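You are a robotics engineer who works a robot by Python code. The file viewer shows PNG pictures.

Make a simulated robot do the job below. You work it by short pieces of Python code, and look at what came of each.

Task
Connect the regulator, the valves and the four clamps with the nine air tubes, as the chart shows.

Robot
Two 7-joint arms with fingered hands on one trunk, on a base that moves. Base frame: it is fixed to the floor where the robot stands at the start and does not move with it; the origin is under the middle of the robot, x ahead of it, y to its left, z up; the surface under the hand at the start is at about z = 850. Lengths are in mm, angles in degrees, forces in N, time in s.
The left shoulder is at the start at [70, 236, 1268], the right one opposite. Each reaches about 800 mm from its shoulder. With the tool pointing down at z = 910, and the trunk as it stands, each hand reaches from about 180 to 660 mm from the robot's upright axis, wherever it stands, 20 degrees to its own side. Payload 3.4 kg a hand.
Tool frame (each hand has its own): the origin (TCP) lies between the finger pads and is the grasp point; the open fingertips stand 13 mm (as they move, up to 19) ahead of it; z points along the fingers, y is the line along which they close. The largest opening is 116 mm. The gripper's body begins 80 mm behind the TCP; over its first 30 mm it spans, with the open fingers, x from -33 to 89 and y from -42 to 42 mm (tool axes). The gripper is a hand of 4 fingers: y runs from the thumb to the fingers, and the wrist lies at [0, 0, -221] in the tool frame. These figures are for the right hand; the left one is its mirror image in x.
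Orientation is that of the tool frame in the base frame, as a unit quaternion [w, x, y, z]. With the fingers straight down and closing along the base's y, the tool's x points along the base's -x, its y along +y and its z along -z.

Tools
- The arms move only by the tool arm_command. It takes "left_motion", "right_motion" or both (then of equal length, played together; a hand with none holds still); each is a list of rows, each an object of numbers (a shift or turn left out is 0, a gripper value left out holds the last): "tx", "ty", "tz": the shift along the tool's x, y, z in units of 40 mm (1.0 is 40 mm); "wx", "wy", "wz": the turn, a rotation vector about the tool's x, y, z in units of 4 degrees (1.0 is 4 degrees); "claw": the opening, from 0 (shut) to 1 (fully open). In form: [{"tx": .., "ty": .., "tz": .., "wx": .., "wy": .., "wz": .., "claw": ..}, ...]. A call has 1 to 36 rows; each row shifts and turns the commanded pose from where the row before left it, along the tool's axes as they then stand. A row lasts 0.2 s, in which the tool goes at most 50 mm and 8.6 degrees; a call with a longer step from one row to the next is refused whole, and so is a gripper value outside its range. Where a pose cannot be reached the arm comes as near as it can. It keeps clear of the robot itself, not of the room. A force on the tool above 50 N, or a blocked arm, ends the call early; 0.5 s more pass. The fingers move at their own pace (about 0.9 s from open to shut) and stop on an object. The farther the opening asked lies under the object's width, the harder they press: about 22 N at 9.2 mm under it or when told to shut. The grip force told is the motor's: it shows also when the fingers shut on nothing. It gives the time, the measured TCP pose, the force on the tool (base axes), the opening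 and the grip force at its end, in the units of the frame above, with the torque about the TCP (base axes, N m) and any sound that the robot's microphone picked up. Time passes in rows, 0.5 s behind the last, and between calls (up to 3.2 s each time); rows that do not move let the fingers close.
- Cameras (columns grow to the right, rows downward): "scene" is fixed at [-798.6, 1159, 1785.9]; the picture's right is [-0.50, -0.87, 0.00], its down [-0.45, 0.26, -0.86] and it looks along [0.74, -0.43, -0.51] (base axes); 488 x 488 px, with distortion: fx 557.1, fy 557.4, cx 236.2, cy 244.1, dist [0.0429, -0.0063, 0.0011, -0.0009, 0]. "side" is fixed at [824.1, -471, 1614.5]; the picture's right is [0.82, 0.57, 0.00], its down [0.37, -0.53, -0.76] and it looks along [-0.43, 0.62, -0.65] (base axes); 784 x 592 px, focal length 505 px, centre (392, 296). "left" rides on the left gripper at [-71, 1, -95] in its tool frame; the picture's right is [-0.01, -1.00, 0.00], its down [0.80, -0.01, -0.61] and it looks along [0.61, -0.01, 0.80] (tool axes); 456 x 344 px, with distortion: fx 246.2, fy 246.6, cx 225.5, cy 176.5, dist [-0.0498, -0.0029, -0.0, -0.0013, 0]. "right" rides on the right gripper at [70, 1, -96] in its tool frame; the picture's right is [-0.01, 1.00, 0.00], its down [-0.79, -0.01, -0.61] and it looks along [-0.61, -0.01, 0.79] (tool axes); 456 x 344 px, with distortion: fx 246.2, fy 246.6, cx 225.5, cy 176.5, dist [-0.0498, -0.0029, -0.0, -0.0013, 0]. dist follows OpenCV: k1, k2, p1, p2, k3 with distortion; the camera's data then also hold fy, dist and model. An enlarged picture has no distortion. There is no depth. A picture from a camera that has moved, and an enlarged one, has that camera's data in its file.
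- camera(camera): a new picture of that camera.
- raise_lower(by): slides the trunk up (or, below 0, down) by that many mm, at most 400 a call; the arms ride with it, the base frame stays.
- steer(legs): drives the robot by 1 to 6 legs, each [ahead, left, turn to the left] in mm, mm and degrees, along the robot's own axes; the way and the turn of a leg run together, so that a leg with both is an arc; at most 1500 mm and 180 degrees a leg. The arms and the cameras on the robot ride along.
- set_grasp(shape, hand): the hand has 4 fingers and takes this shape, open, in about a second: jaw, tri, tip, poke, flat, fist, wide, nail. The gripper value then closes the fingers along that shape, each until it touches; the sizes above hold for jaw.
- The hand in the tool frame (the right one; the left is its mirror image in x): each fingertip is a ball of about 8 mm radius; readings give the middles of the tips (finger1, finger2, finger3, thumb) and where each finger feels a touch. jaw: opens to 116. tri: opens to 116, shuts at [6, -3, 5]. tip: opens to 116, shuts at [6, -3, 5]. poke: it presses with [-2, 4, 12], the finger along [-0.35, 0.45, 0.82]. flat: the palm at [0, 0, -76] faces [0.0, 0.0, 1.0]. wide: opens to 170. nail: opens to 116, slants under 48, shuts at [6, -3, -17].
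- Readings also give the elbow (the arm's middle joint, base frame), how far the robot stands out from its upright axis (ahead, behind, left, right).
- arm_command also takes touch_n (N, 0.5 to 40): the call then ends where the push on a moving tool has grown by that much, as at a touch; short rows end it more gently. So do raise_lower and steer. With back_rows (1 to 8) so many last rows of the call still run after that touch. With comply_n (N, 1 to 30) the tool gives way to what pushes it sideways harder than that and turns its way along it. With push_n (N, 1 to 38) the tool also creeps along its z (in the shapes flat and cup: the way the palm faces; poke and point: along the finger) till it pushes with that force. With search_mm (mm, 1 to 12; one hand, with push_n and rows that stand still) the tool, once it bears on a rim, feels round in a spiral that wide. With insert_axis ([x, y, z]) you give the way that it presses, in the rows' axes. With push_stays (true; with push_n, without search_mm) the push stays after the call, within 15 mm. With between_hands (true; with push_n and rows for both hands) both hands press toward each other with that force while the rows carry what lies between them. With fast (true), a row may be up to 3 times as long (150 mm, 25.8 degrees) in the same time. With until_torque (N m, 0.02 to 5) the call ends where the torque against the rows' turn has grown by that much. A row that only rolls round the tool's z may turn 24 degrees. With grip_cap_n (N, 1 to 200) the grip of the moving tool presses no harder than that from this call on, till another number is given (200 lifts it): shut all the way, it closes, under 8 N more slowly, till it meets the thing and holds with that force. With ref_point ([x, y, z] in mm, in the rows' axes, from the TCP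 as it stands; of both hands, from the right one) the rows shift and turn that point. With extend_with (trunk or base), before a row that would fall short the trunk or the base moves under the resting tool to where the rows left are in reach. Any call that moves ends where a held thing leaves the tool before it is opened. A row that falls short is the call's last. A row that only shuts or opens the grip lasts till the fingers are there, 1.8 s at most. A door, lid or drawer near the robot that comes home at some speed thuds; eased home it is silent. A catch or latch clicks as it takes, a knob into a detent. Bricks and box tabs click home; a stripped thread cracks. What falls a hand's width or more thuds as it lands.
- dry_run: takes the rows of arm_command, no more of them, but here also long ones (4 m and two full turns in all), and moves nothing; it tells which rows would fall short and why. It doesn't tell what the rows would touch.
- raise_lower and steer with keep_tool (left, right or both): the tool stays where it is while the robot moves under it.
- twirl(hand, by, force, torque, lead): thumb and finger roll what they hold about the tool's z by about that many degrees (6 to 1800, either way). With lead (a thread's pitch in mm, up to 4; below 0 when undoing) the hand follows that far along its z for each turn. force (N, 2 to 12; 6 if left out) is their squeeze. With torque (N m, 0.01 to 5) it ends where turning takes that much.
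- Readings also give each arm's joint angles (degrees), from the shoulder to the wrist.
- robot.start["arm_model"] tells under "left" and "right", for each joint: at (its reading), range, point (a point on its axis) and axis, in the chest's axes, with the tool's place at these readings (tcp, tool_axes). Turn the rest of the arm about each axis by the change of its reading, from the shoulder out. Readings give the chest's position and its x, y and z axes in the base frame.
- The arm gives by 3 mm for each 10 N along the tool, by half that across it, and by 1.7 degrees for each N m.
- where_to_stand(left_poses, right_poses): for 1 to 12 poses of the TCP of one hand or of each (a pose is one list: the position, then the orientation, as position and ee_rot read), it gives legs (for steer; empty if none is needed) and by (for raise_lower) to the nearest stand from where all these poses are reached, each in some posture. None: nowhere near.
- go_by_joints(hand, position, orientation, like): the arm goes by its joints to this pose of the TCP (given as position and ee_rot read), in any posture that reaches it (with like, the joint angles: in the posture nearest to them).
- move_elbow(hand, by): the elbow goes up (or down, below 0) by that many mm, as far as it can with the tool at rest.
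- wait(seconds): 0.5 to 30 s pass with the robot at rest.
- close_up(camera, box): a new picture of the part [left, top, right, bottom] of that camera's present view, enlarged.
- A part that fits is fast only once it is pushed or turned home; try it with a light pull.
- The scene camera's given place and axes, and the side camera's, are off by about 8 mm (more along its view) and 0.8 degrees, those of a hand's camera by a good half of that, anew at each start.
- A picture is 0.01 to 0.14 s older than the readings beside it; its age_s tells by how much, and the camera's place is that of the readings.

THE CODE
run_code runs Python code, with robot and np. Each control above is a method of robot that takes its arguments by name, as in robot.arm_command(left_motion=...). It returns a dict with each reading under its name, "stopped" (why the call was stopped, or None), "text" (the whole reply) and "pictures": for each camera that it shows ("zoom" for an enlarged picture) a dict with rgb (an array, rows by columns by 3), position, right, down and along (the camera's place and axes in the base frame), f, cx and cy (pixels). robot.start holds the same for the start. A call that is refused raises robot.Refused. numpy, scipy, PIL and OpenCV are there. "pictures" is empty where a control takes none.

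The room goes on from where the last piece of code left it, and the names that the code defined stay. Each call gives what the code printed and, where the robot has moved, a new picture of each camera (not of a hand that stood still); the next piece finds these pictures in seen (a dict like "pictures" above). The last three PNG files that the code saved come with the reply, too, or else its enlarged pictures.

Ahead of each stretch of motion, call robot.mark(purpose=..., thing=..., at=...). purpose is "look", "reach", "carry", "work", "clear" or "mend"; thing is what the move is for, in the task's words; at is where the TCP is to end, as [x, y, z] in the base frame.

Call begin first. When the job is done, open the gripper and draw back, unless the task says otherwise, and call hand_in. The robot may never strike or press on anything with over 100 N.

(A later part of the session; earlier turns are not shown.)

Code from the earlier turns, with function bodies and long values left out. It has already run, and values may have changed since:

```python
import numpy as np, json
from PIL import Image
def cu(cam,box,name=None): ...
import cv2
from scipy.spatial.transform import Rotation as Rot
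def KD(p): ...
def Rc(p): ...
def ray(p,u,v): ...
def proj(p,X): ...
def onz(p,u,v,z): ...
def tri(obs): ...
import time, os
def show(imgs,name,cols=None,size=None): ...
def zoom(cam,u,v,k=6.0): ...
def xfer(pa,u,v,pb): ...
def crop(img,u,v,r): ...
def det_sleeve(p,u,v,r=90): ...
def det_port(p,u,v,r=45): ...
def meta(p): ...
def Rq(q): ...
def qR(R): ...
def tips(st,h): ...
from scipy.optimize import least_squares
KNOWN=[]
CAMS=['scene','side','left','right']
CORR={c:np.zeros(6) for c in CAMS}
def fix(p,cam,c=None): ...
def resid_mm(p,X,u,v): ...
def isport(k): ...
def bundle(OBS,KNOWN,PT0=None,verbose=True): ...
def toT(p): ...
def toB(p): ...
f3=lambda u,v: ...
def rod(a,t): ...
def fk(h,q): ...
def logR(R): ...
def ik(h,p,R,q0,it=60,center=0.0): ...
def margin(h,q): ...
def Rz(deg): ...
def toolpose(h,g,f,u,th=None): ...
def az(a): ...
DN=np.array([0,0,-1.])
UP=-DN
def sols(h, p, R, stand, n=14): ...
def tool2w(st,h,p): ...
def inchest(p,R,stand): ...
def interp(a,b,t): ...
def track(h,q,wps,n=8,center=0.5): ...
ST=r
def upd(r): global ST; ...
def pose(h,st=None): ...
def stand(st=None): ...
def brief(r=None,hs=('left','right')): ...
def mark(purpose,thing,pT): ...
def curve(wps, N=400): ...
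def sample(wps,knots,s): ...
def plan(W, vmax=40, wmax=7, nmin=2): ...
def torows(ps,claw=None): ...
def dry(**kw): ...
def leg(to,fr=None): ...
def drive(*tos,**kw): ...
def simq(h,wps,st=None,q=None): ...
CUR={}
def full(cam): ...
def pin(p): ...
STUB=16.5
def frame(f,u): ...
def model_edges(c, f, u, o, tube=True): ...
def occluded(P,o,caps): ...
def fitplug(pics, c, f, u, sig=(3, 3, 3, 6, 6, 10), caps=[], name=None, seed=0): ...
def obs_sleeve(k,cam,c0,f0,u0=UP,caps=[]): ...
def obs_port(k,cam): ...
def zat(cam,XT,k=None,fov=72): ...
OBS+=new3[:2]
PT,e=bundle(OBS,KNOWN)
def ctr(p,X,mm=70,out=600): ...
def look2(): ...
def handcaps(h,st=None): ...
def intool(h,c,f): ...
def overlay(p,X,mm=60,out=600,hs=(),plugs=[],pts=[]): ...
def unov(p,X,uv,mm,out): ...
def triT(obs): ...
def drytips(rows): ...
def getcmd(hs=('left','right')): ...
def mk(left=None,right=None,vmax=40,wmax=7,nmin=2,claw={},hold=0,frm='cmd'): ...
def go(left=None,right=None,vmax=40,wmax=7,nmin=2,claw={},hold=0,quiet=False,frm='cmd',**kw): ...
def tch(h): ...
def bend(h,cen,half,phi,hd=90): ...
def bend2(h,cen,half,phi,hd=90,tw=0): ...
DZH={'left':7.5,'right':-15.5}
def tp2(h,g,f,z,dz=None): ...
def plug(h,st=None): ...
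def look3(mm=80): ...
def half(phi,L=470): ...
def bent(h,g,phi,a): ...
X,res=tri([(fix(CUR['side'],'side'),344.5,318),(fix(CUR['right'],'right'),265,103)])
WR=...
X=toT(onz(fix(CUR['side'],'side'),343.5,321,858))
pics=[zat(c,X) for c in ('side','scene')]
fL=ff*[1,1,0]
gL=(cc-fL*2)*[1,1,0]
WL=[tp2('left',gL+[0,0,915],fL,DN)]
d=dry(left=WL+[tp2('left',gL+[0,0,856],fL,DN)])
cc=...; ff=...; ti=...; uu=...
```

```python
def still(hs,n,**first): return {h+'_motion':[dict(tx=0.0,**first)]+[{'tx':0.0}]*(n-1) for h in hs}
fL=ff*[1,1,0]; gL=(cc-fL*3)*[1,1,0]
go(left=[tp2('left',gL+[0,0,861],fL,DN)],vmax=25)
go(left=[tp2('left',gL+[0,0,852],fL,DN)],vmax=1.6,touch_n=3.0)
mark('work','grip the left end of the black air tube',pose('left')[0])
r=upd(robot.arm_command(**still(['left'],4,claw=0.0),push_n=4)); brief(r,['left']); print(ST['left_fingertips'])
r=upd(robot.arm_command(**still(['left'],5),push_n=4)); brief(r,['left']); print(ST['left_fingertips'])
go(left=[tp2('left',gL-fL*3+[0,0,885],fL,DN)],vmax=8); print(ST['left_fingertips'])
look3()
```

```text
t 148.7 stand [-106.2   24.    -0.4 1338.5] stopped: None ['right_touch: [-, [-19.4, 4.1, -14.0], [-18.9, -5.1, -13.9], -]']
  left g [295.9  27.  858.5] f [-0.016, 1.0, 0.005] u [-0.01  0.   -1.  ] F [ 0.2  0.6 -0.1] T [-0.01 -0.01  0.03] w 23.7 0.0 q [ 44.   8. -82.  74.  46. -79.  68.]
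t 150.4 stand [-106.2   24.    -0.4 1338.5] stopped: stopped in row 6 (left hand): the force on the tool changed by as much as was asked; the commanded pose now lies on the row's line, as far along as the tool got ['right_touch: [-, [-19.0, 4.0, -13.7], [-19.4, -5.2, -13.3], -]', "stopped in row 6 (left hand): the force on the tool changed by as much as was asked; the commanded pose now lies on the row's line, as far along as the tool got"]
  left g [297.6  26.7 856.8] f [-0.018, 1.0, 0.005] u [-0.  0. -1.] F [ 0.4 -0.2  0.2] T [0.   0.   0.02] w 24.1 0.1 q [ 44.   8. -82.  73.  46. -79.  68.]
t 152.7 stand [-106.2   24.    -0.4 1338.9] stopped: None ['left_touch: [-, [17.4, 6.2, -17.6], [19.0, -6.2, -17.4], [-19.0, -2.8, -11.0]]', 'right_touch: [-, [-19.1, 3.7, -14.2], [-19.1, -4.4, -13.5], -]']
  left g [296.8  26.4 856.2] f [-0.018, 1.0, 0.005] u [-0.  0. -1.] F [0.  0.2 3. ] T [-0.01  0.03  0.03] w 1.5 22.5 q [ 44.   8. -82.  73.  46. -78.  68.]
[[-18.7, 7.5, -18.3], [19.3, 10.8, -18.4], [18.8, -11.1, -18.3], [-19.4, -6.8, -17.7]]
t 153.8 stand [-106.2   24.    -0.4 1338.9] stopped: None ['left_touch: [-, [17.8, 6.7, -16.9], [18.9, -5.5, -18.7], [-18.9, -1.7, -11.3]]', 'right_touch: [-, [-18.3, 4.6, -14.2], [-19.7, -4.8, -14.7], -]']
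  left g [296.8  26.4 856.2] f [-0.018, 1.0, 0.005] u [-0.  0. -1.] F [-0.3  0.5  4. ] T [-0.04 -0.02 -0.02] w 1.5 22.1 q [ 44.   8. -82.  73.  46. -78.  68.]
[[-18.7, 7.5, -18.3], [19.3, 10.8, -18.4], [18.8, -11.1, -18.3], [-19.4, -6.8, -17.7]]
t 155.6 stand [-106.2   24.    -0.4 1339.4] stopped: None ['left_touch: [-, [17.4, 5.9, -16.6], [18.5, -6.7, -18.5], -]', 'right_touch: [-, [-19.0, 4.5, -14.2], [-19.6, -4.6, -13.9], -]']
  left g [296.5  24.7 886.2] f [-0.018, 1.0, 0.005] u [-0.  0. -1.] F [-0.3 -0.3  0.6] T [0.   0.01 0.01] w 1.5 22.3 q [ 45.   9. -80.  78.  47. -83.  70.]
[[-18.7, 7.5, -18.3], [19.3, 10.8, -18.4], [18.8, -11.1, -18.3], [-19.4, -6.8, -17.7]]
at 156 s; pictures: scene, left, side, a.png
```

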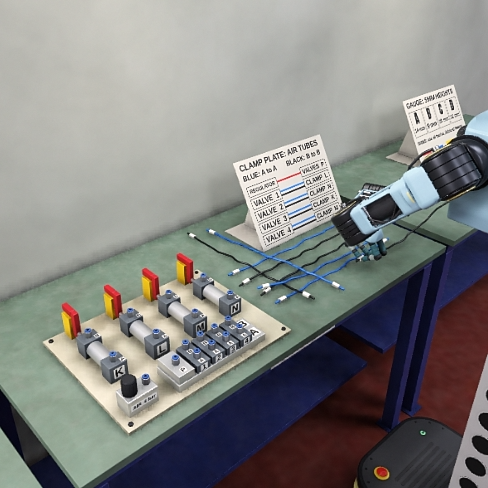

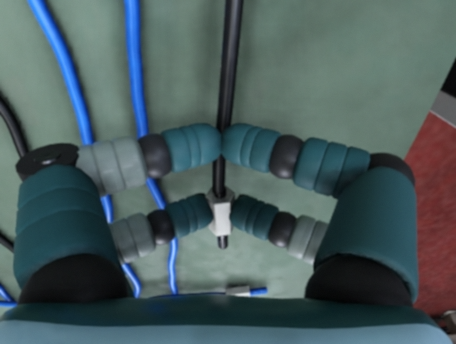

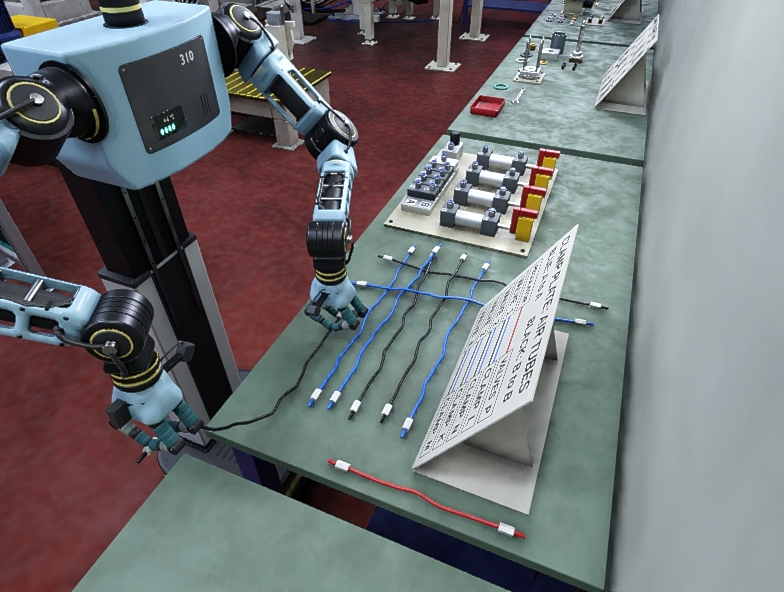

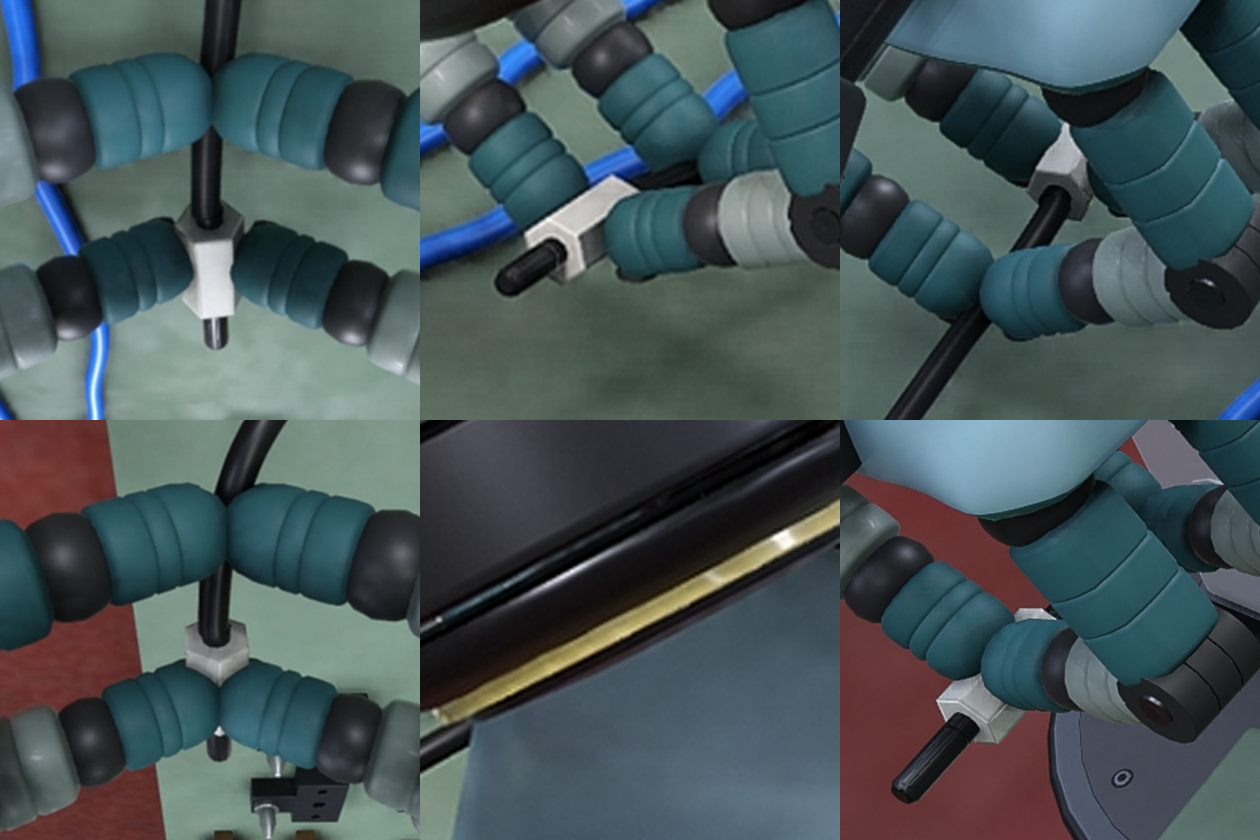

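```python
PORT={k:toT(v)+[0,0,1.5] for k,v in PT.items() if isport(k)}
def ins(h,port,gam,dz=0,tilt=0):
    z=-az(gam); f=DN; t=np.radians(tilt); z2=z*np.cos(t)+DN*np.sin(t); f2=DN*np.cos(t)-z*np.sin(t)
    return tp2(h,PORT[port]+[0,0,14+dz],f2,z2)
QN=np.array([20,45,-45,80,130,-70,-10.])
def bestq(h,pp,s):
    q,e,Ps=ik(h,*inchest(*pp,s),QN,it=45,center=1.0)
    el=Rz(s[2])@Ps[3]+[s[0],s[1],s[3]]
    return (margin(h,q) if e<1 else -e),q,el
def search(tg,Xs,Ys,Hs,Zs,top=6):
    out=[]
    for X in Xs:
      for Y in Ys:
        for H in Hs:
          for Z in Zs:
            s=(X,Y,H,Z); rs=[bestq(h,pp,s) for h,pp in tg]; out.append((min(r_[0] for r_ in rs),s,rs))
    out.sort(key=lambda o:-o[0])
    for m,s,rs in out[:top]: print(round(m),s,[(r_[1].round(0).tolist(),r_[2].round(0).tolist()) for r_ in rs])
    return out
t=time.time()
o=search([('left',ins('left','MB',110)),('right',ins('right','B4',265))],[-40,20,70],[540,600,660],[-15,0,15],[1270,1340]); print(time.time()-t)
```

```text
42 (-40, 660, -15, 1270) [([7.0, 21.0, -19.0, 84.0, 119.0, -40.0, -9.0], [166.0, 942.0, 1018.0]), ([11.0, 27.0, -36.0, 87.0, 122.0, -70.0, -9.0], [5.0, 290.0, 1028.0])]
42 (-40, 540, 0, 1270) [([19.0, 19.0, -22.0, 69.0, 120.0, -58.0, -10.0], [138.0, 854.0, 1032.0]), ([-1.0, 28.0, -36.0, 101.0, 118.0, -49.0, -9.0], [48.0, 188.0, 1021.0])]
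41 (-40, 600, -15, 1270) [([2.0, 26.0, -12.0, 86.0, 123.0, -46.0, -9.0], [152.0, 910.0, 1024.0]), ([12.0, 22.0, -42.0, 89.0, 118.0, -63.0, -7.0], [14.0, 252.0, 1019.0])]
41 (70, 540, 0, 1340) [([-2.0, 21.0, -20.0, 80.0, 123.0, -57.0, -22.0], [157.0, 864.0, 1081.0]), ([-19.0, 28.0, -36.0, 100.0, 121.0, -49.0, -29.0], [81.0, 188.0, 1096.0])]
41 (20, 660, -15, 1270) [([-4.0, 25.0, -20.0, 97.0, 119.0, -34.0, -9.0], [182.0, 968.0, 1017.0]), ([1.0, 35.0, -35.0, 100.0, 123.0, -66.0, -11.0], [13.0, 269.0, 1035.0])]
40 (20, 540, 0, 1340) [([9.0, 17.0, -20.0, 68.0, 121.0, -60.0, -21.0], [154.0, 847.0, 1084.0]), ([-11.0, 25.0, -35.0, 94.0, 120.0, -52.0, -24.0], [64.0, 202.0, 1085.0])]
1.052513837814331
at 156 s; pictures: none, as the robot has not moved
```

```python
def rel(pp,s_to,s_now=None):
    s_now=s_now or stand(); p,R=inchest(*pp,(s_to[0],s_to[1],s_to[2],0)); return Rz(s_now[2])@p+[s_now[0],s_now[1],0],Rz(s_now[2])@R
S2=(0,590,0)
DZH['left']=-17.5; DZH['right']=-12.0
WL=[bent('left',(320,50,945),30,90),bent('left',(370,65,1000),68,102),rel(ins('left','MB',110,70),S2)]
WR=[bent('right',(222,-350,1000),30,-90),bent('right',(210,-170,1012),68,-93),rel(ins('right','B4',265,70),S2)]
d=dry(left=WL,right=WR)
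if 'short' not in d['text']:
    mark('carry','black air tube to valve 4 B and clamp M B',WL[-1][0]); go(left=WL,right=WR,vmax=30,wmax=6)
    print(ST['left_fingertips'],ST['right_fingertips']); look3()
```

```text
17 rows; every row is in reach
left fingertips at the last pose, as now bent (base frame): [[382.0, 129.0, 1051.0], [385.0, 130.0, 1013.0], [366.0, 119.0, 1013.0], [370.0, 120.0, 1051.0]]
right fingertips at the last pose, as now bent (base frame): [[212.0, 36.0, 1049.0], [210.0, 33.0, 1011.0], [197.0, 31.0, 1011.0], [198.0, 34.0, 1049.0]]
t 160.3 stand [-106.2   24.    -0.4 1339.5] stopped: None ['left_touch: [-, [17.9, 4.9, -14.0], [18.3, -5.0, -13.5], -]']
  left g [ 394.8   36.  1011.7] f [-0.0, 0.002, -1.0] u [ 0.33 -0.94 -0.  ] F [ 0.  -0.4 -0.5] T [0.02 0.01 0.02] w 0.9 22.1 q [ 12.  20. -30.  83. 120. -46.  -8.]
  right g [ 207.3   -7.2 1011.7] f [-0.001, -0.003, -1.0] u [ 0.09  1.   -0.  ] F [-0.5 -0.2 -0.6] T [-0.    0.03  0.02] w 0.0 10.0 q [  7.  55. -56. 110. 156. -38. -36.]
[[-18.9, 7.5, -17.9], [19.4, 9.3, -19.1], [18.5, -9.8, -18.8], [-19.4, -6.8, -17.7]] [[18.9, 7.9, -15.8], [-19.2, 4.7, -21.0], [-19.0, -6.6, -18.7], [19.5, -5.7, -15.9]]
at 160 s; pictures: scene, right, left, side, a.png
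```

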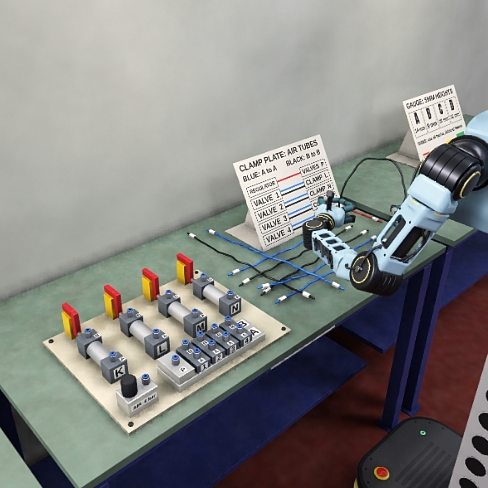

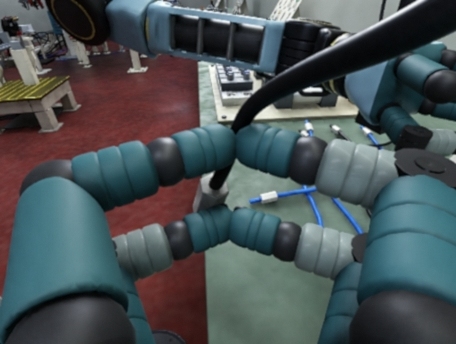

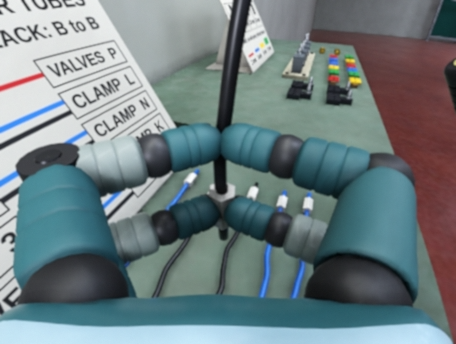

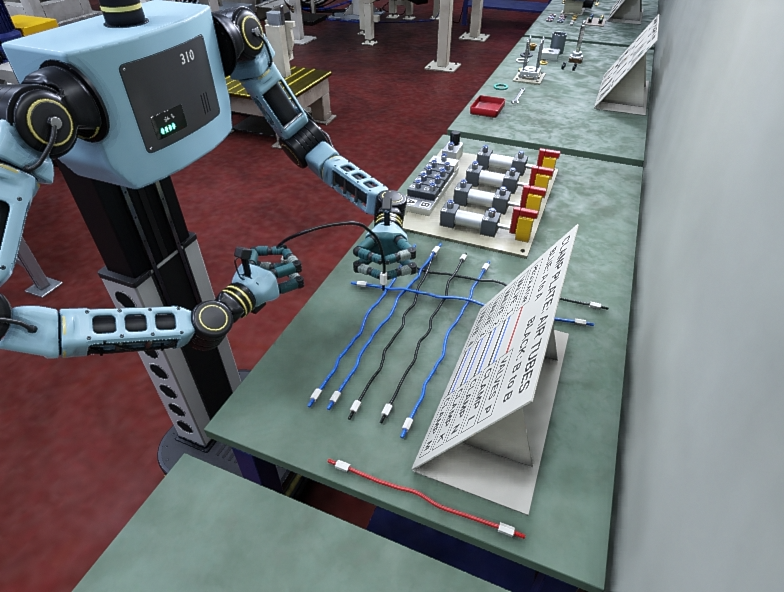

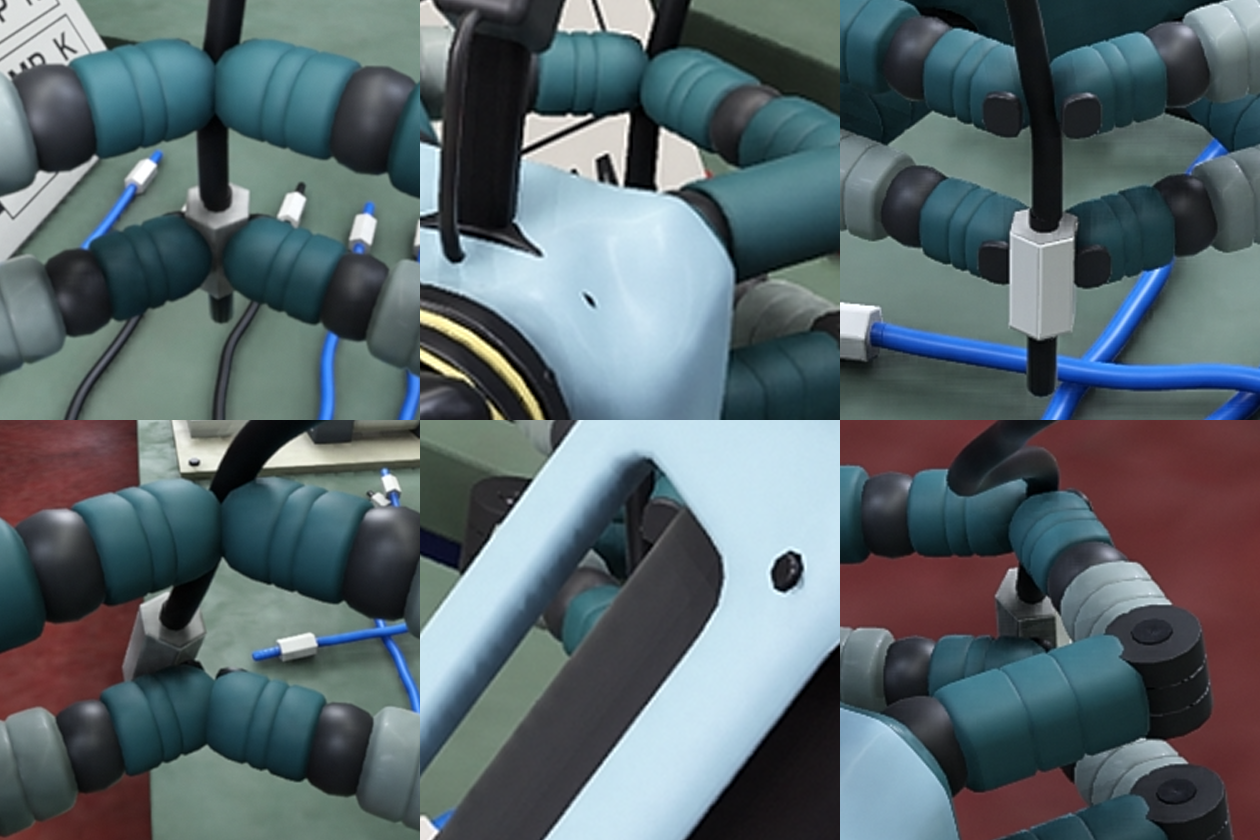

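```python
mark('carry','black air tube to clamp M B',ins('left','MB',110,70)[0])
drive(S2); print(ST['left_fingertips'],ST['right_fingertips']); look3()
```

```text
t 180.5 stand [   2.9  597.6    0.1 1339. ] stopped: None ['left_touch: [-, [18.1, 5.0, -14.8], [19.1, -5.1, -14.0], -]']
  left g [ 497.4  609.9 1012.8] f [0.003, 0.001, -1.0] u [ 0.34 -0.94 -0.  ] F [ 0.2  0.5 -0.1] T [0.   0.02 0.  ] w 0.9 22.0 q [ 12.  20. -30.  83. 120. -46.  -8.]
  right g [ 310.7  564.9 1010.9] f [0.001, -0.003, -1.0] u [ 0.09  1.   -0.  ] F [-1.   0.1 -0.1] T [-0.   -0.02  0.  ] w 0.0 10.3 q [  7.  55. -56. 110. 156. -38. -37.]
[[-18.9, 7.5, -17.9], [19.4, 9.3, -19.1], [18.5, -9.8, -18.8], [-19.4, -6.8, -17.7]] [[18.9, 7.9, -15.8], [-19.2, 4.7, -21.0], [-19.0, -6.6, -18.7], [19.5, -5.7, -15.9]]
at 181 s; pictures: scene, right, left, side, a.png
```

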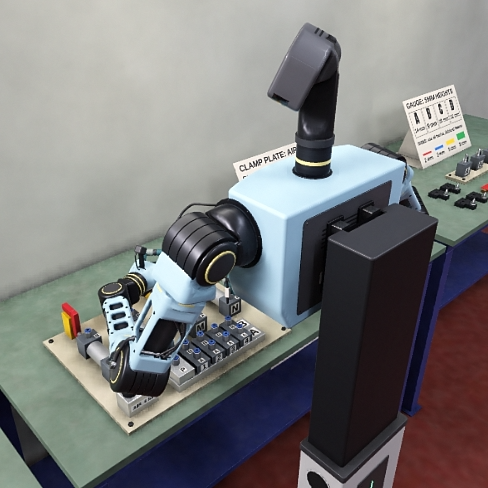

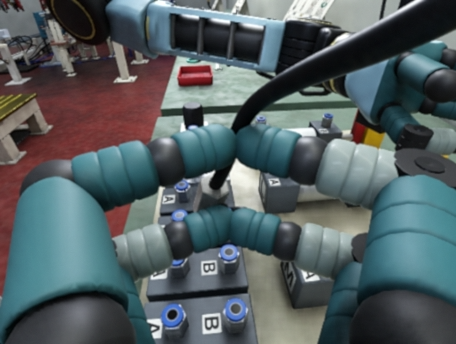

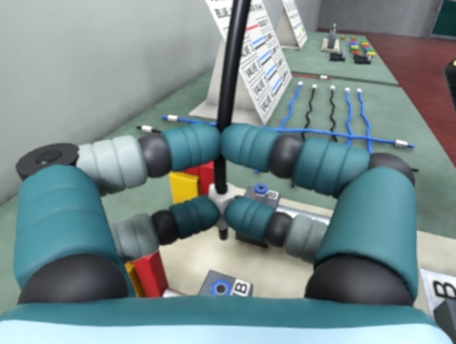

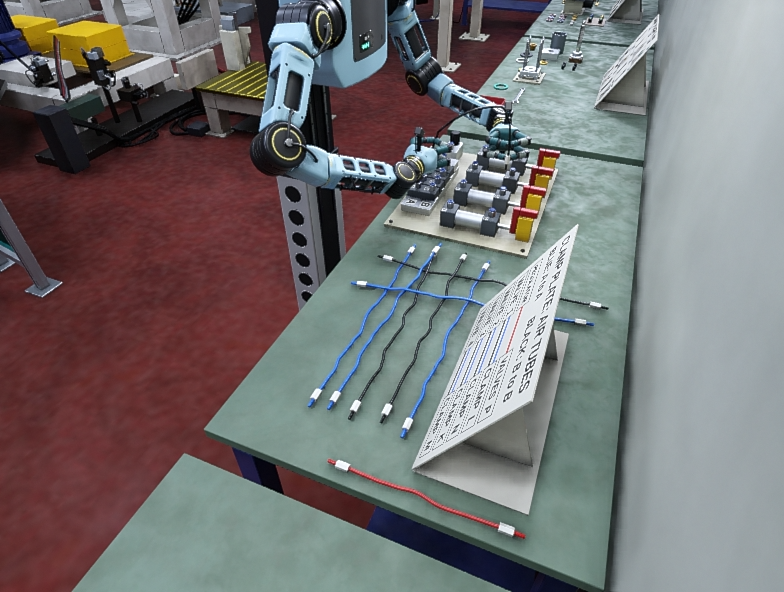

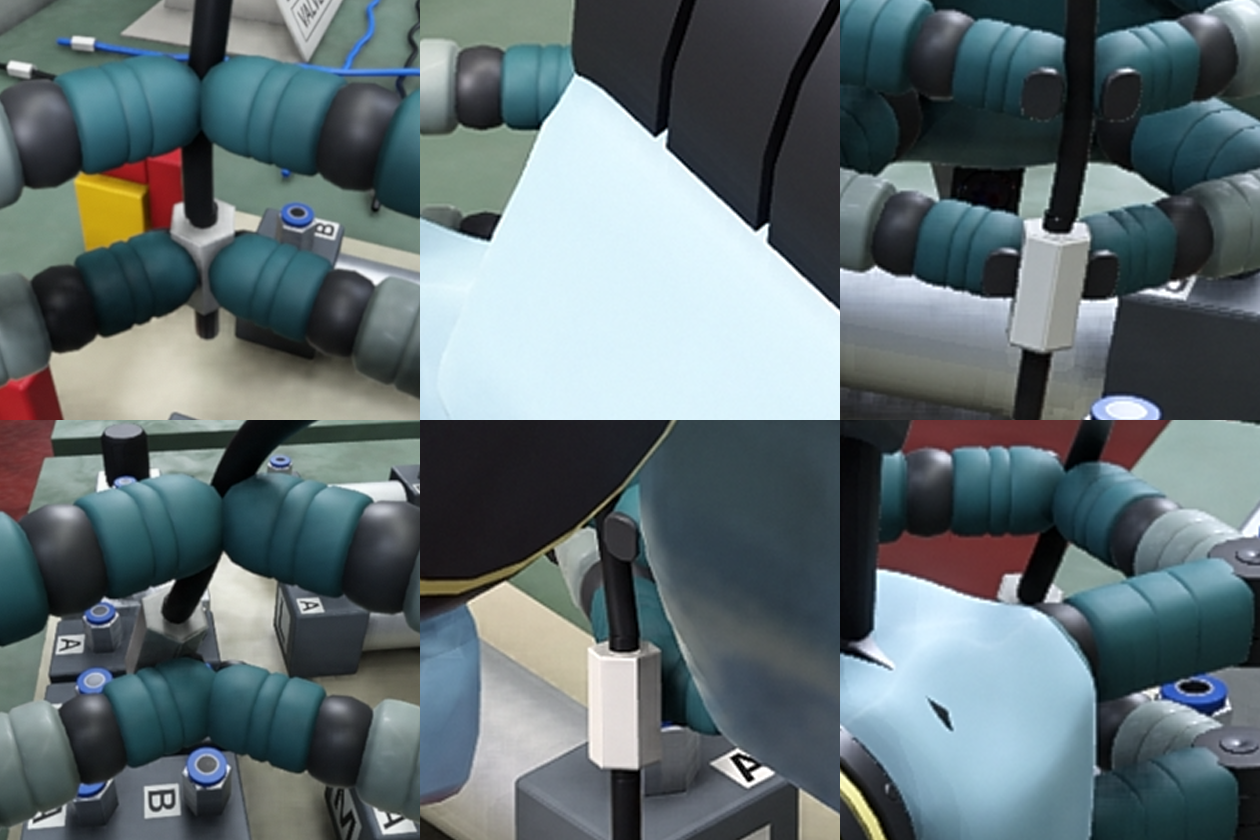

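```python
for c in CAMS: full(c)
tl=[];new4=[]
for cam,ks in [('left',['MB','NB']),('right',['B4','A4','B3']),('side',['MB','NB'])]:
    for k in ks:
        try: o=obs_port(k,cam)
        except Exception as ex: print(cam,k,ex); continue
        p=dict(o[0][2],cam=cam); pr,oo,R=pin(p); X=toT(PT[k]); d=(np.array(o[0][3:5])-pr(X))*((X-oo)@R[2])/p['f']; print(cam,k,d)
        new4.append(o[0]); tl.append(o[1])
show(tl,'b.png',size=160)
g,f,z=plug('left'); c0=g+f*3+z*5
pics=[zat(c,c0+f*5) for c in ('left','side','right')]
cc,ff,uu,ti=fitplug(pics[:2],c0,f,-z,sig=(3,3,2,4,4,15),caps=[(C,r_*0.8) for C,r_ in handcaps('left')]); print(cc,ff,intool('left',cc,ff)); show(ti,'a.png',size=450)
```

```text
left MB [-1.43  0.61]
left NB [-1.41  2.05]
right B4 [0.64 2.89]
right A4 [0.12 3.12]
right B3 [0.77 2.64]
side MB [0.31 0.1 ]
side NB [0.34 0.15]
[ 499.39  608.37 1010.77] [ 0.  -0.1 -1. ] (array([ 21.03,   1.37, -15.32]), array([ 1.  , -0.03,  0.09]))
at 181 s; pictures: b.png, a.png
```

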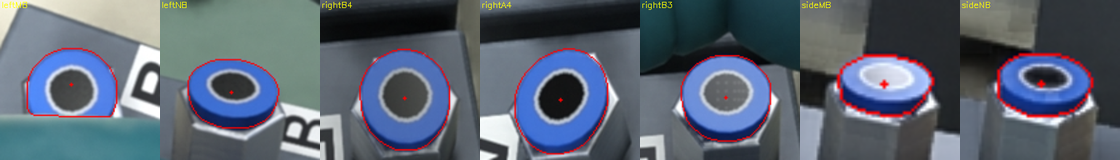

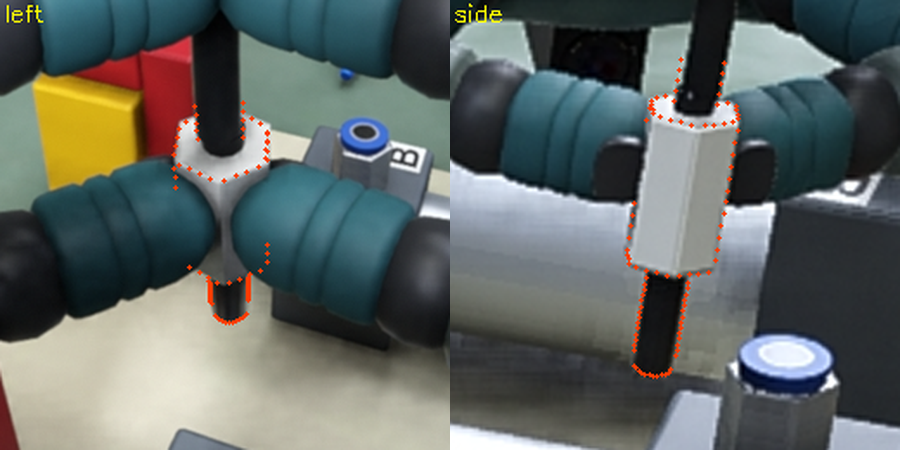

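```python
KD_=[np.array([0,0,-1.])]*14+[toB(az(90)*np.cos(np.radians(33))+DN*np.sin(np.radians(33)))]*4+[toB(az(-90)*np.cos(np.radians(33))+DN*np.sin(np.radians(33)))]*4
OBS+=[o for o in new4 if not(o[0]=='MB' and o[1]=='left') and o[1]!='side']
def bundle(verbose=True):
    names=sorted(set(o[0] for o in OBS)); P0={k:PT[k] for k in names}
    def pre1(cam,p,u,v):
        K,D=KD(p); n=cv2.undistortPoints(np.array([[[u,v]]],float),K,D)[0,0]; U,_,Vt=np.linalg.svd(Rc(p)); return CAMS.index(cam),np.array(p['position']),U@Vt,n
    pre=[pre1(o[1],o[2],o[3],o[4]) for o in OBS]+[pre1(o[0],o[1],o[3],o[4]) for o in KNOWN]
    ci=np.array([a[0] for a in pre]);O=np.array([a[1] for a in pre]);RR=np.array([a[2] for a in pre]);N=np.array([a[3] for a in pre])
    sg=np.array([o[5] if len(o)>5 else (0.4 if isport(o[0]) else 1.2) for o in OBS]+[o[5] for o in KNOWN])
    # one pose disturbance per hand-camera stop
    keys=[(c,)+tuple(np.round(o/3).astype(int)) for c,o in zip(ci,O)]; grp=[];gi=np.full(len(pre),-1)
    for i,(c,o) in enumerate(zip(ci,O)):
        if c<2 or i>=len(OBS): continue
        for j,(c2,o2) in enumerate(grp):
            if c2==c and np.linalg.norm(o-o2)<2: gi[i]=j;break
        else: gi[i]=len(grp);grp.append((c,o))
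    n0=27+3*len(names); ix={k:27+3*i for i,k in enumerate(names)}; I=np.array([ix[o[0]] for o in OBS]+[0]*len(KNOWN))
    x0=np.concatenate([np.concatenate([CORR[c] for c in CAMS]),[926,856.5,1.0],np.concatenate([P0[k] for k in names]),np.zeros(6*len(grp))])
    XK=np.array([o[2] for o in KNOWN]);DK=np.array(KD_)
    def f(x,raw=False):
        C=x[:24].reshape(4,6); Gd=np.vstack([x[n0:].reshape(-1,6),np.zeros(6)]); Ci=C[ci]+Gd[gi]
        X=np.stack([x[I],x[I+1],x[I+2]],1); X[len(OBS):]=XK+DK*x[26]
        Xc=Rot.from_rotvec(np.radians(Ci[:,3:])).apply(np.einsum('nij,nj->ni',RR,X-O)-Ci[:,:3])
        e=(Xc[:,:2]-N*Xc[:,2:])/np.sqrt(1+(N**2).sum(1))[:,None]
        if raw: return e
        return np.concatenate([(e/sg[:,None]).ravel(),(C/np.array([[7,7,10,.7,.7,.7]]*2+[[3.5,3.5,4,.4,.4,.4]]*2)).ravel(),(Gd[:-1]/[.4,.4,.4,.12,.12,.12]).ravel(),[x[26]/2.5,(x[25]-856.5)/0.4],
          [(x[ix[k]+2]-x[24])/(0.3 if k[0] in 'KLMN' else 6) for k in names if isport(k)],[(x[ix[k]+2]-x[ix['A1']+2])/0.3 for k in names if k[0] in 'AB'],[(x[ix[k]+2]-x[25])/(0.5 if k[-1]=='R' else 4) for k in names if k[0] in 'TR']])
    x=least_squares(f,x0,loss='soft_l1',f_scale=2).x
    for i,c in enumerate(CAMS): CORR[c]=x[6*i:6*i+6].copy()
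    for k in names: PT[k]=x[ix[k]:ix[k]+3].copy()
    e=f(x,True)
    if verbose: print(CORR,x[24:27],[round(float(np.sqrt((e[ci==i]**2).mean())),2) for i in range(4)]); print(x[n0:].reshape(-1,6).round(2))
    for k in PT:
        if isport(k): PORT[k]=toT(PT[k])+[0,0,1.5]
bundle()
print({k:v.round(1).tolist() for k,v in PORT.items()})
cc,ff,uu,ti=fitplug(pics[:2],cc,ff,uu,sig=(2,2,2,3,3,10),caps=[(C,r_*0.8) for C,r_ in handcaps('left')]); print(cc,ff,intool('left',cc,ff)); show(ti,'a.png',size=300)
```

```text
{'scene': array([-1.35, -4.84,  3.83, -0.6 , -0.21,  0.48]), 'side': array([ 0.75,  2.81, -2.27,  0.36,  0.7 ,  0.08]), 'left': array([ 2.77,  7.47, -0.99,  0.06,  0.42,  0.18]), 'right': array([-2.71,  3.97,  7.21, -0.12,  0.03, -0.36])} [926.13 856.44   0.57] [0.4, 0.23, 0.36, 0.32]
[[ 0.01 -0.26 -0.32 -0.23  0.08  0.  ]
 [-0.02  0.05  0.03  0.05  0.01  0.02]
 [ 0.06 -0.19  0.06 -0.08 -0.03 -0.04]
 [ 0.15 -0.05  0.26  0.05 -0.09  0.01]
 [-0.2   0.28 -0.02  0.09  0.07 -0.  ]
 [-0.    0.34 -0.02  0.11  0.   -0.  ]
 [-0.01 -0.01  0.   -0.    0.    0.  ]
 [-0.15 -0.43  0.22 -0.15  0.04 -0.02]]
{'A1': [270.6, 697.4, 924.9], 'A2': [270.6, 652.5, 924.9], 'A3': [270.7, 607.4, 924.9], 'A4': [270.9, 562.2, 924.8], 'B1': [312.4, 697.4, 924.9], 'B2': [312.7, 652.4, 924.9], 'B3': [312.8, 607.3, 924.9], 'B4': [312.9, 562.1, 924.9], 'G': [278.0, 833.7, 927.6], 'KA': [388.4, 847.4, 927.6], 'KB': [500.4, 847.3, 927.6], 'LA': [388.7, 727.3, 927.6], 'LB': [500.6, 727.4, 927.6], 'MA': [388.9, 607.3, 927.7], 'MB': [500.7, 607.5, 927.7], 'NA': [388.7, 487.4, 927.7], 'NB': [500.7, 487.5, 927.7], 'P': [285.5, 747.5, 925.0]}
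[ 499.62  607.26 1010.11] [ 0.  -0.1 -1. ] (array([ 21.7,   1.2, -14.2]), array([ 1.  , -0.03,  0.09]))
at 181 s; pictures: a.png
```

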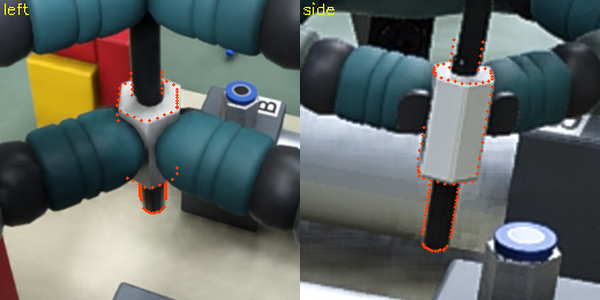

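```python
INH={}
def setinh(h,c,f,u):
    p,R=pose(h); INH[h]=(R.T@(c-p),R.T@f,R.T@u)
def plugw(h):
    p,R=pose(h); c,f,u=INH[h]; return p+R@c,R@f,R@u
def align(a,b):
    v=np.cross(a,b); s=np.linalg.norm(v); return np.eye(3) if s<1e-9 else rod(v/s,np.arctan2(s,a@b))
def pose_for(h,tip,gam,tilt=0):
    R=tp2(h,(0,0,0),DN,-az(gam))[1]; c,f,u=INH[h]; t=np.radians(tilt); fd=DN*np.cos(t)+az(gam)*np.sin(t)
    R=align(R@f,fd)@R; return np.array(tip,float)-R@(c+f*(11+STUB)),R
def measure(h,port,cams,sig=(1.5,1.5,1.5,3,3,10),upd_=True,name='a.png',ref=True,size=400):
    c0,f0,u0=plugw(h); pics=[]; X=PORT[port]-[0,0,1.5]
    for cam in cams:
        if cam in('left','right'): full(cam)
        p=zat(cam,c0+f0*12,fov=80)
        if p is None: continue
        if ref and cam in ('side','scene'):
            pr,o,R=pin(p); u,v=pr(X); ppm=p['f']/((X-o)@R[2])
            try:
                cx,cy,b=det_port(p,u,v,int(12*ppm)); d=np.array([cx-u,cy-v]); print(' ',cam,'port offset',(d/ppm).round(2))
                if np.linalg.norm(d/ppm)<1.2: p=dict(p,cx=p['cx']+d[0],cy=p['cy']+d[1])
            except Exception as ex: print(cam,ex)
        pics.append(p)
    cc,ff,uu,ti=fitplug(pics,c0,f0,u0,sig=sig,caps=[(C,r_*0.8) for C,r_ in handcaps('left')+handcaps('right')])
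    if upd_: setinh(h,cc,ff,uu)
    tip=cc+ff*(11+STUB); print(' tip-port',(tip-PORT[port]).round(1),'f',ff.round(3).tolist(),'in hand',[x.round(2) for x in intool(h,cc,ff)])
    a=np.linspace(0,2*np.pi,24,endpoint=False); ring=PORT[port]+7*np.stack([np.cos(a),np.sin(a),0*a],1)
    show([overlay(p,cc+ff*12,70,size,plugs=[(cc,ff,uu)],pts=ring[::2]) for p in pics],name)
    return cc,ff,uu
setinh('left',cc,ff,uu)
W=[pose_for('left',PORT['MB']+[0,0,6],110)]
d=dry(left=W)
if 'short' not in d['text']:
    mark('carry','black air tube into clamp M port B',W[0][0]); go(left=W,vmax=20); print(ST['left_fingertips'])
    measure('left','MB',['left','side','right'])
```

```text
3 rows; every row is in reach
left fingertips at the last pose, as now bent (base frame): [[356.0, 706.0, 1002.0], [356.0, 712.0, 965.0], [341.0, 702.0, 964.0], [344.0, 699.0, 1002.0]]
t 182.3 stand [   2.9  597.5    0.1 1339.7] stopped: None ['left_touch: [-, [18.4, 5.9, -14.0], [19.0, -4.4, -14.4], -]']
  left g [498.2 610.4 963.1] f [-0.004, 0.102, -0.995] u [ 0.34 -0.93 -0.1 ] F [ 0.1 -0.3 -0.1] T [ 0.02 -0.04 -0.01] w 0.9 22.0 q [ 13.  18. -31.  76. 116. -46. -12.]
[[-18.9, 7.5, -17.9], [19.4, 9.3, -19.1], [18.5, -9.8, -18.8], [-19.4, -6.8, -17.7]]
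  side port offset [0.01 0.14]
 tip-port [-1.3 -2.7  5.5] f [-0.022, -0.007, -1.0] in hand [array([ 20.92,  -0.19, -11.61]), array([ 0.99, -0.05,  0.1 ])]
at 182 s; pictures: scene, left, side, a.png
```

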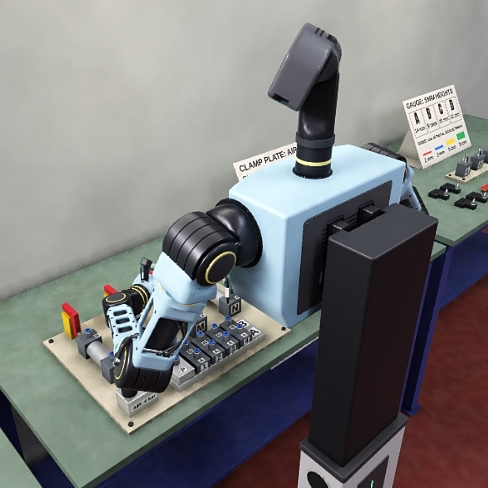

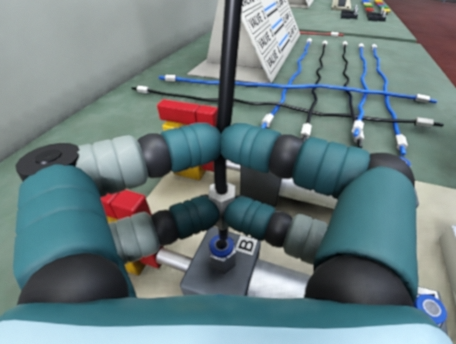

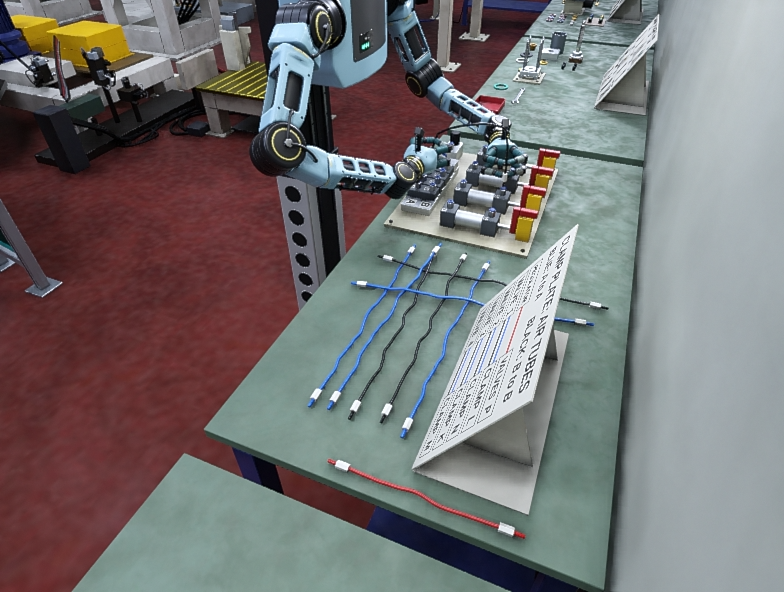

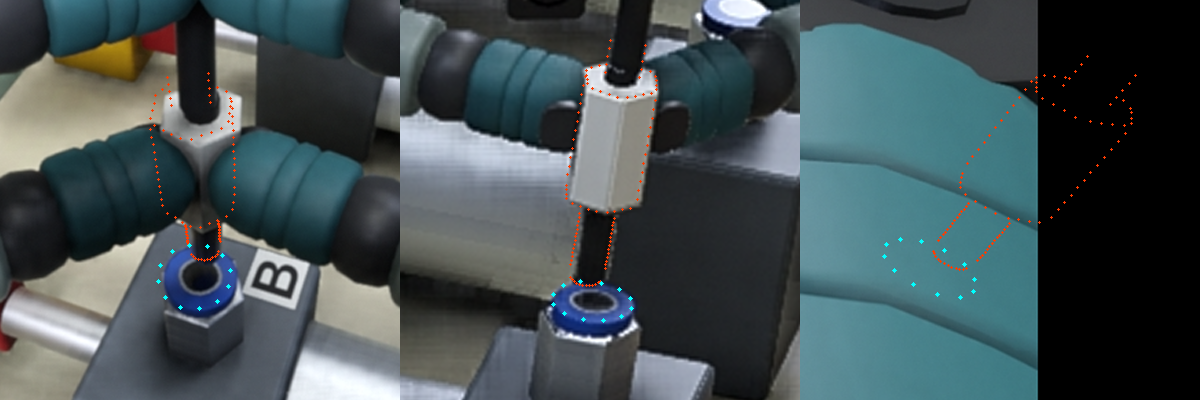

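```python
def ring_offset(p,port,rng_mm=3.5):
    pr,o,R=pin(p); X=PORT[port]; ppm=p['f']/((X-o)@R[2]); a=np.linspace(0,2*np.pi,48,endpoint=False); cir=np.stack([np.cos(a),np.sin(a),0*a],1)
    outer=pr(np.vstack([X+6.9*cir,X+6.9*cir-[0,0,3]])); hole=pr(X+3.6*cir); m=pr(X); r=int((10+rng_mm)*ppm); x0,y0=int(m[0])-r,int(m[1])-r
    im=np.array(Image.fromarray(p['rgb']).crop((x0,y0,x0+2*r,y0+2*r))).astype(np.float32)
    bl=np.clip((np.minimum(im[...,2]-im[...,0]-20,(im[...,2]-im[...,1]-10)*1.5))/20,0,1)
    k=int(rng_mm*ppm); T=np.zeros((2*r,2*r),np.uint8); sh=lambda P:np.round((P-[x0,y0])*16).astype(np.int32)
    cv2.fillConvexPoly(T,cv2.convexHull(sh(outer)),255,cv2.LINE_AA,4); cv2.fillConvexPoly(T,cv2.convexHull(sh(hole)),0,cv2.LINE_AA,4)
    T=cv2.GaussianBlur(T.astype(np.float32)/255,(0,0),0.35*ppm)
    S_=cv2.matchTemplate(bl,T[k:-k,k:-k],cv2.TM_CCORR); j,i=np.unravel_index(S_.argmax(),S_.shape); d=np.array([i-k,j-k],float)
    if 0<i<2*k: d[0]+=0.5*(S_[j,i-1]-S_[j,i+1])/(S_[j,i-1]-2*S_[j,i]+S_[j,i+1]-1e-9)
    if 0<j<2*k: d[1]+=0.5*(S_[j-1,i]-S_[j+1,i])/(S_[j-1,i]-2*S_[j,i]+S_[j+1,i]-1e-9)
    return d,d/ppm,float(S_.max()/(T**2).sum())
def handcaps(h,st=None):
    st=st or ST; p,R=pose(h,st); caps=[]
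    for t in np.array(st[h+'_fingertips']):
        s=np.sign(t[1]) if abs(t[1])>2 else 1; ba=np.array([t[0],s*28,-76]); nail=t[2]<-8
        kn=np.array([t[0],s*((50+0.6*abs(t[1])) if nail else (30+0.42*abs(t[1]))),-43 if nail else -36])
        for a in np.linspace(0,1,9): caps.append((p+R@(t+(kn-t)*a),8.0+2*a))
        for a in np.linspace(.25,1,4): caps.append((p+R@(kn+(ba-kn)*a),10.5))
    for x in (-10,10):
        for y in (-18,18): caps.append((p+R@np.array([x,y,-100]),24))
    for z in (-120,-145,-170,-195,-221): caps.append((p+R@np.array([0,0,z]),32))
    return caps
def measure(h,port,cams,sig=(1.5,1.5,1.5,3,3,10),upd_=True,name='a.png',size=400,ref=True,init=None):
    c0,f0,u0=init or plugw(h); pics=[]
    for cam in cams:
        if cam in('left','right'): full(cam)
        p=zat(cam,c0+f0*10,fov=80)
        if p is None: continue
        if ref:
            d,dm,q=ring_offset(p,port,3.0 if cam in('left','right') else 1.2); print(' ',cam,'port offset',dm.round(2),round(q,2))
            if q>0.55: p=dict(p,cx=p['cx']+d[0],cy=p['cy']+d[1])
        pics.append(p)
    caps=handcaps('left')+handcaps('right')
    cc,ff,uu,ti=fitplug(pics,c0,f0,u0,sig=sig,caps=caps)
    cc,ff,uu,ti=fitplug(pics,cc,ff,uu,sig=np.array(sig)*0.6,caps=caps,seed=1)
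    if upd_: setinh(h,cc,ff,uu)
    tip=cc+ff*(11+STUB); print(' tip-port',(tip-PORT[port]).round(1),'f',ff.round(3).tolist(),'in hand',[x.round(2) for x in intool(h,cc,ff)])
    a=np.linspace(0,2*np.pi,12,endpoint=False); ring=PORT[port]+7*np.stack([np.cos(a),np.sin(a),0*a],1)
    show([overlay(p,cc+ff*12,70,size,plugs=[(cc,ff,uu)],pts=ring) for p in pics],name)
    return cc,ff,uu
measure('left','MB',['left','side'],size=550)
```

```text
left port offset [ 1.03 -0.06] 0.93
  side port offset [0.04 0.18] 1.04
 tip-port [-0.5 -2.   5.1] f [0.009, 0.003, -1.0] in hand [array([ 21.37,  -0.1 , -11.97]), array([ 1.  , -0.02,  0.1 ])]
at 182 s; pictures: a.png
```

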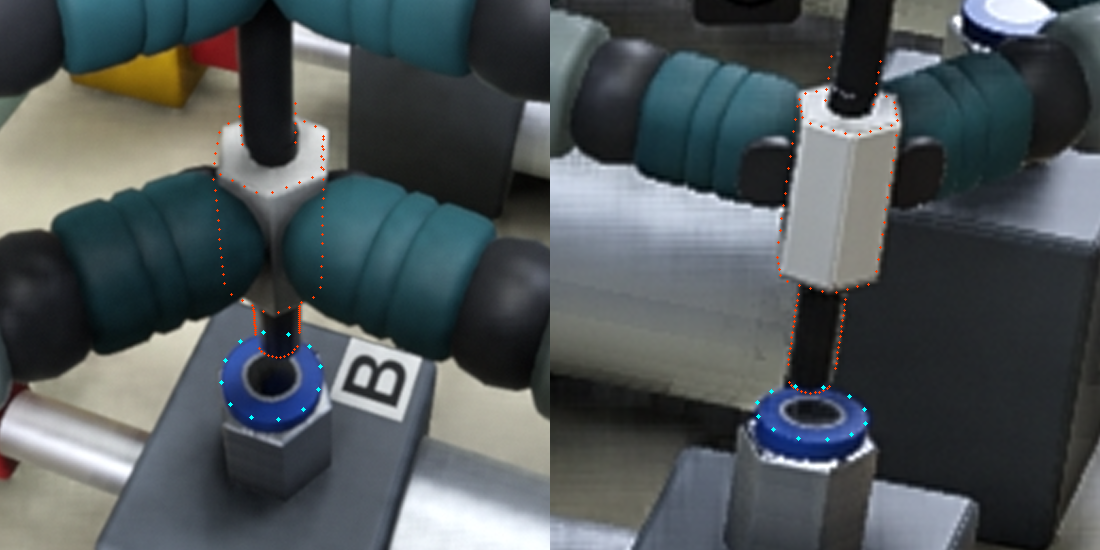

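```python
def shift(h,d,**kw):
    C=getcmd([h])[h]; return go(**{h:[(C[0]+np.array(d,float),C[1])]},**kw)
def tipoff(h,port):
    c,f,u=plugw(h); return (c+f*(11+STUB)-PORT[port]).round(1)
mark('work','push black air tube into clamp M port B',pose('left')[0]-[0,0,21])
shift('left',[0.5,2.0,-2.5],vmax=2,quiet=True); print(tipoff('left','MB'))
shift('left',[0,0,-19],vmax=2,touch_n=4); print(tipoff('left','MB'),ST['left_fingertips'])
measure('left','MB',['left','side'],size=550,upd_=False)
```

```text
[-0.1 -1.   2.8]
t 185.4 stand [   2.9  597.5    0.1 1339.6] stopped: stopped in row 8 (left hand): the force on the tool changed by as much as was asked; the commanded pose now lies on the row's line, as far along as the tool got ['left_touch: [-, [18.3, 5.2, -14.4], [18.7, -4.7, -14.6], -]', "stopped in row 8 (left hand): the force on the tool changed by as much as was asked; the commanded pose now lies on the row's line, as far along as the tool got"]
  left g [498.2 612.2 952.4] f [-0.005, 0.102, -0.995] u [ 0.35 -0.93 -0.1 ] F [-0.8 -0.  -3. ] T [-0.06  0.01  0.02] w 0.9 21.8 q [ 13.  17. -31.  73. 117. -47. -15.]
[-0.4 -0.2 -5.6] [[-18.9, 7.5, -17.9], [19.4, 9.3, -19.1], [18.5, -9.8, -18.8], [-19.4, -6.8, -17.7]]
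  left port offset [-0.06 -0.63] 0.63
  side port offset [0.02 0.23] 0.91
 tip-port [ 0.7 -1.  -5.2] f [0.018, -0.016, -1.0] in hand [array([ 20.91,   0.69, -11.47]), array([ 0.99, -0.02,  0.12])]
at 185 s; pictures: scene, left, side, a.png
```

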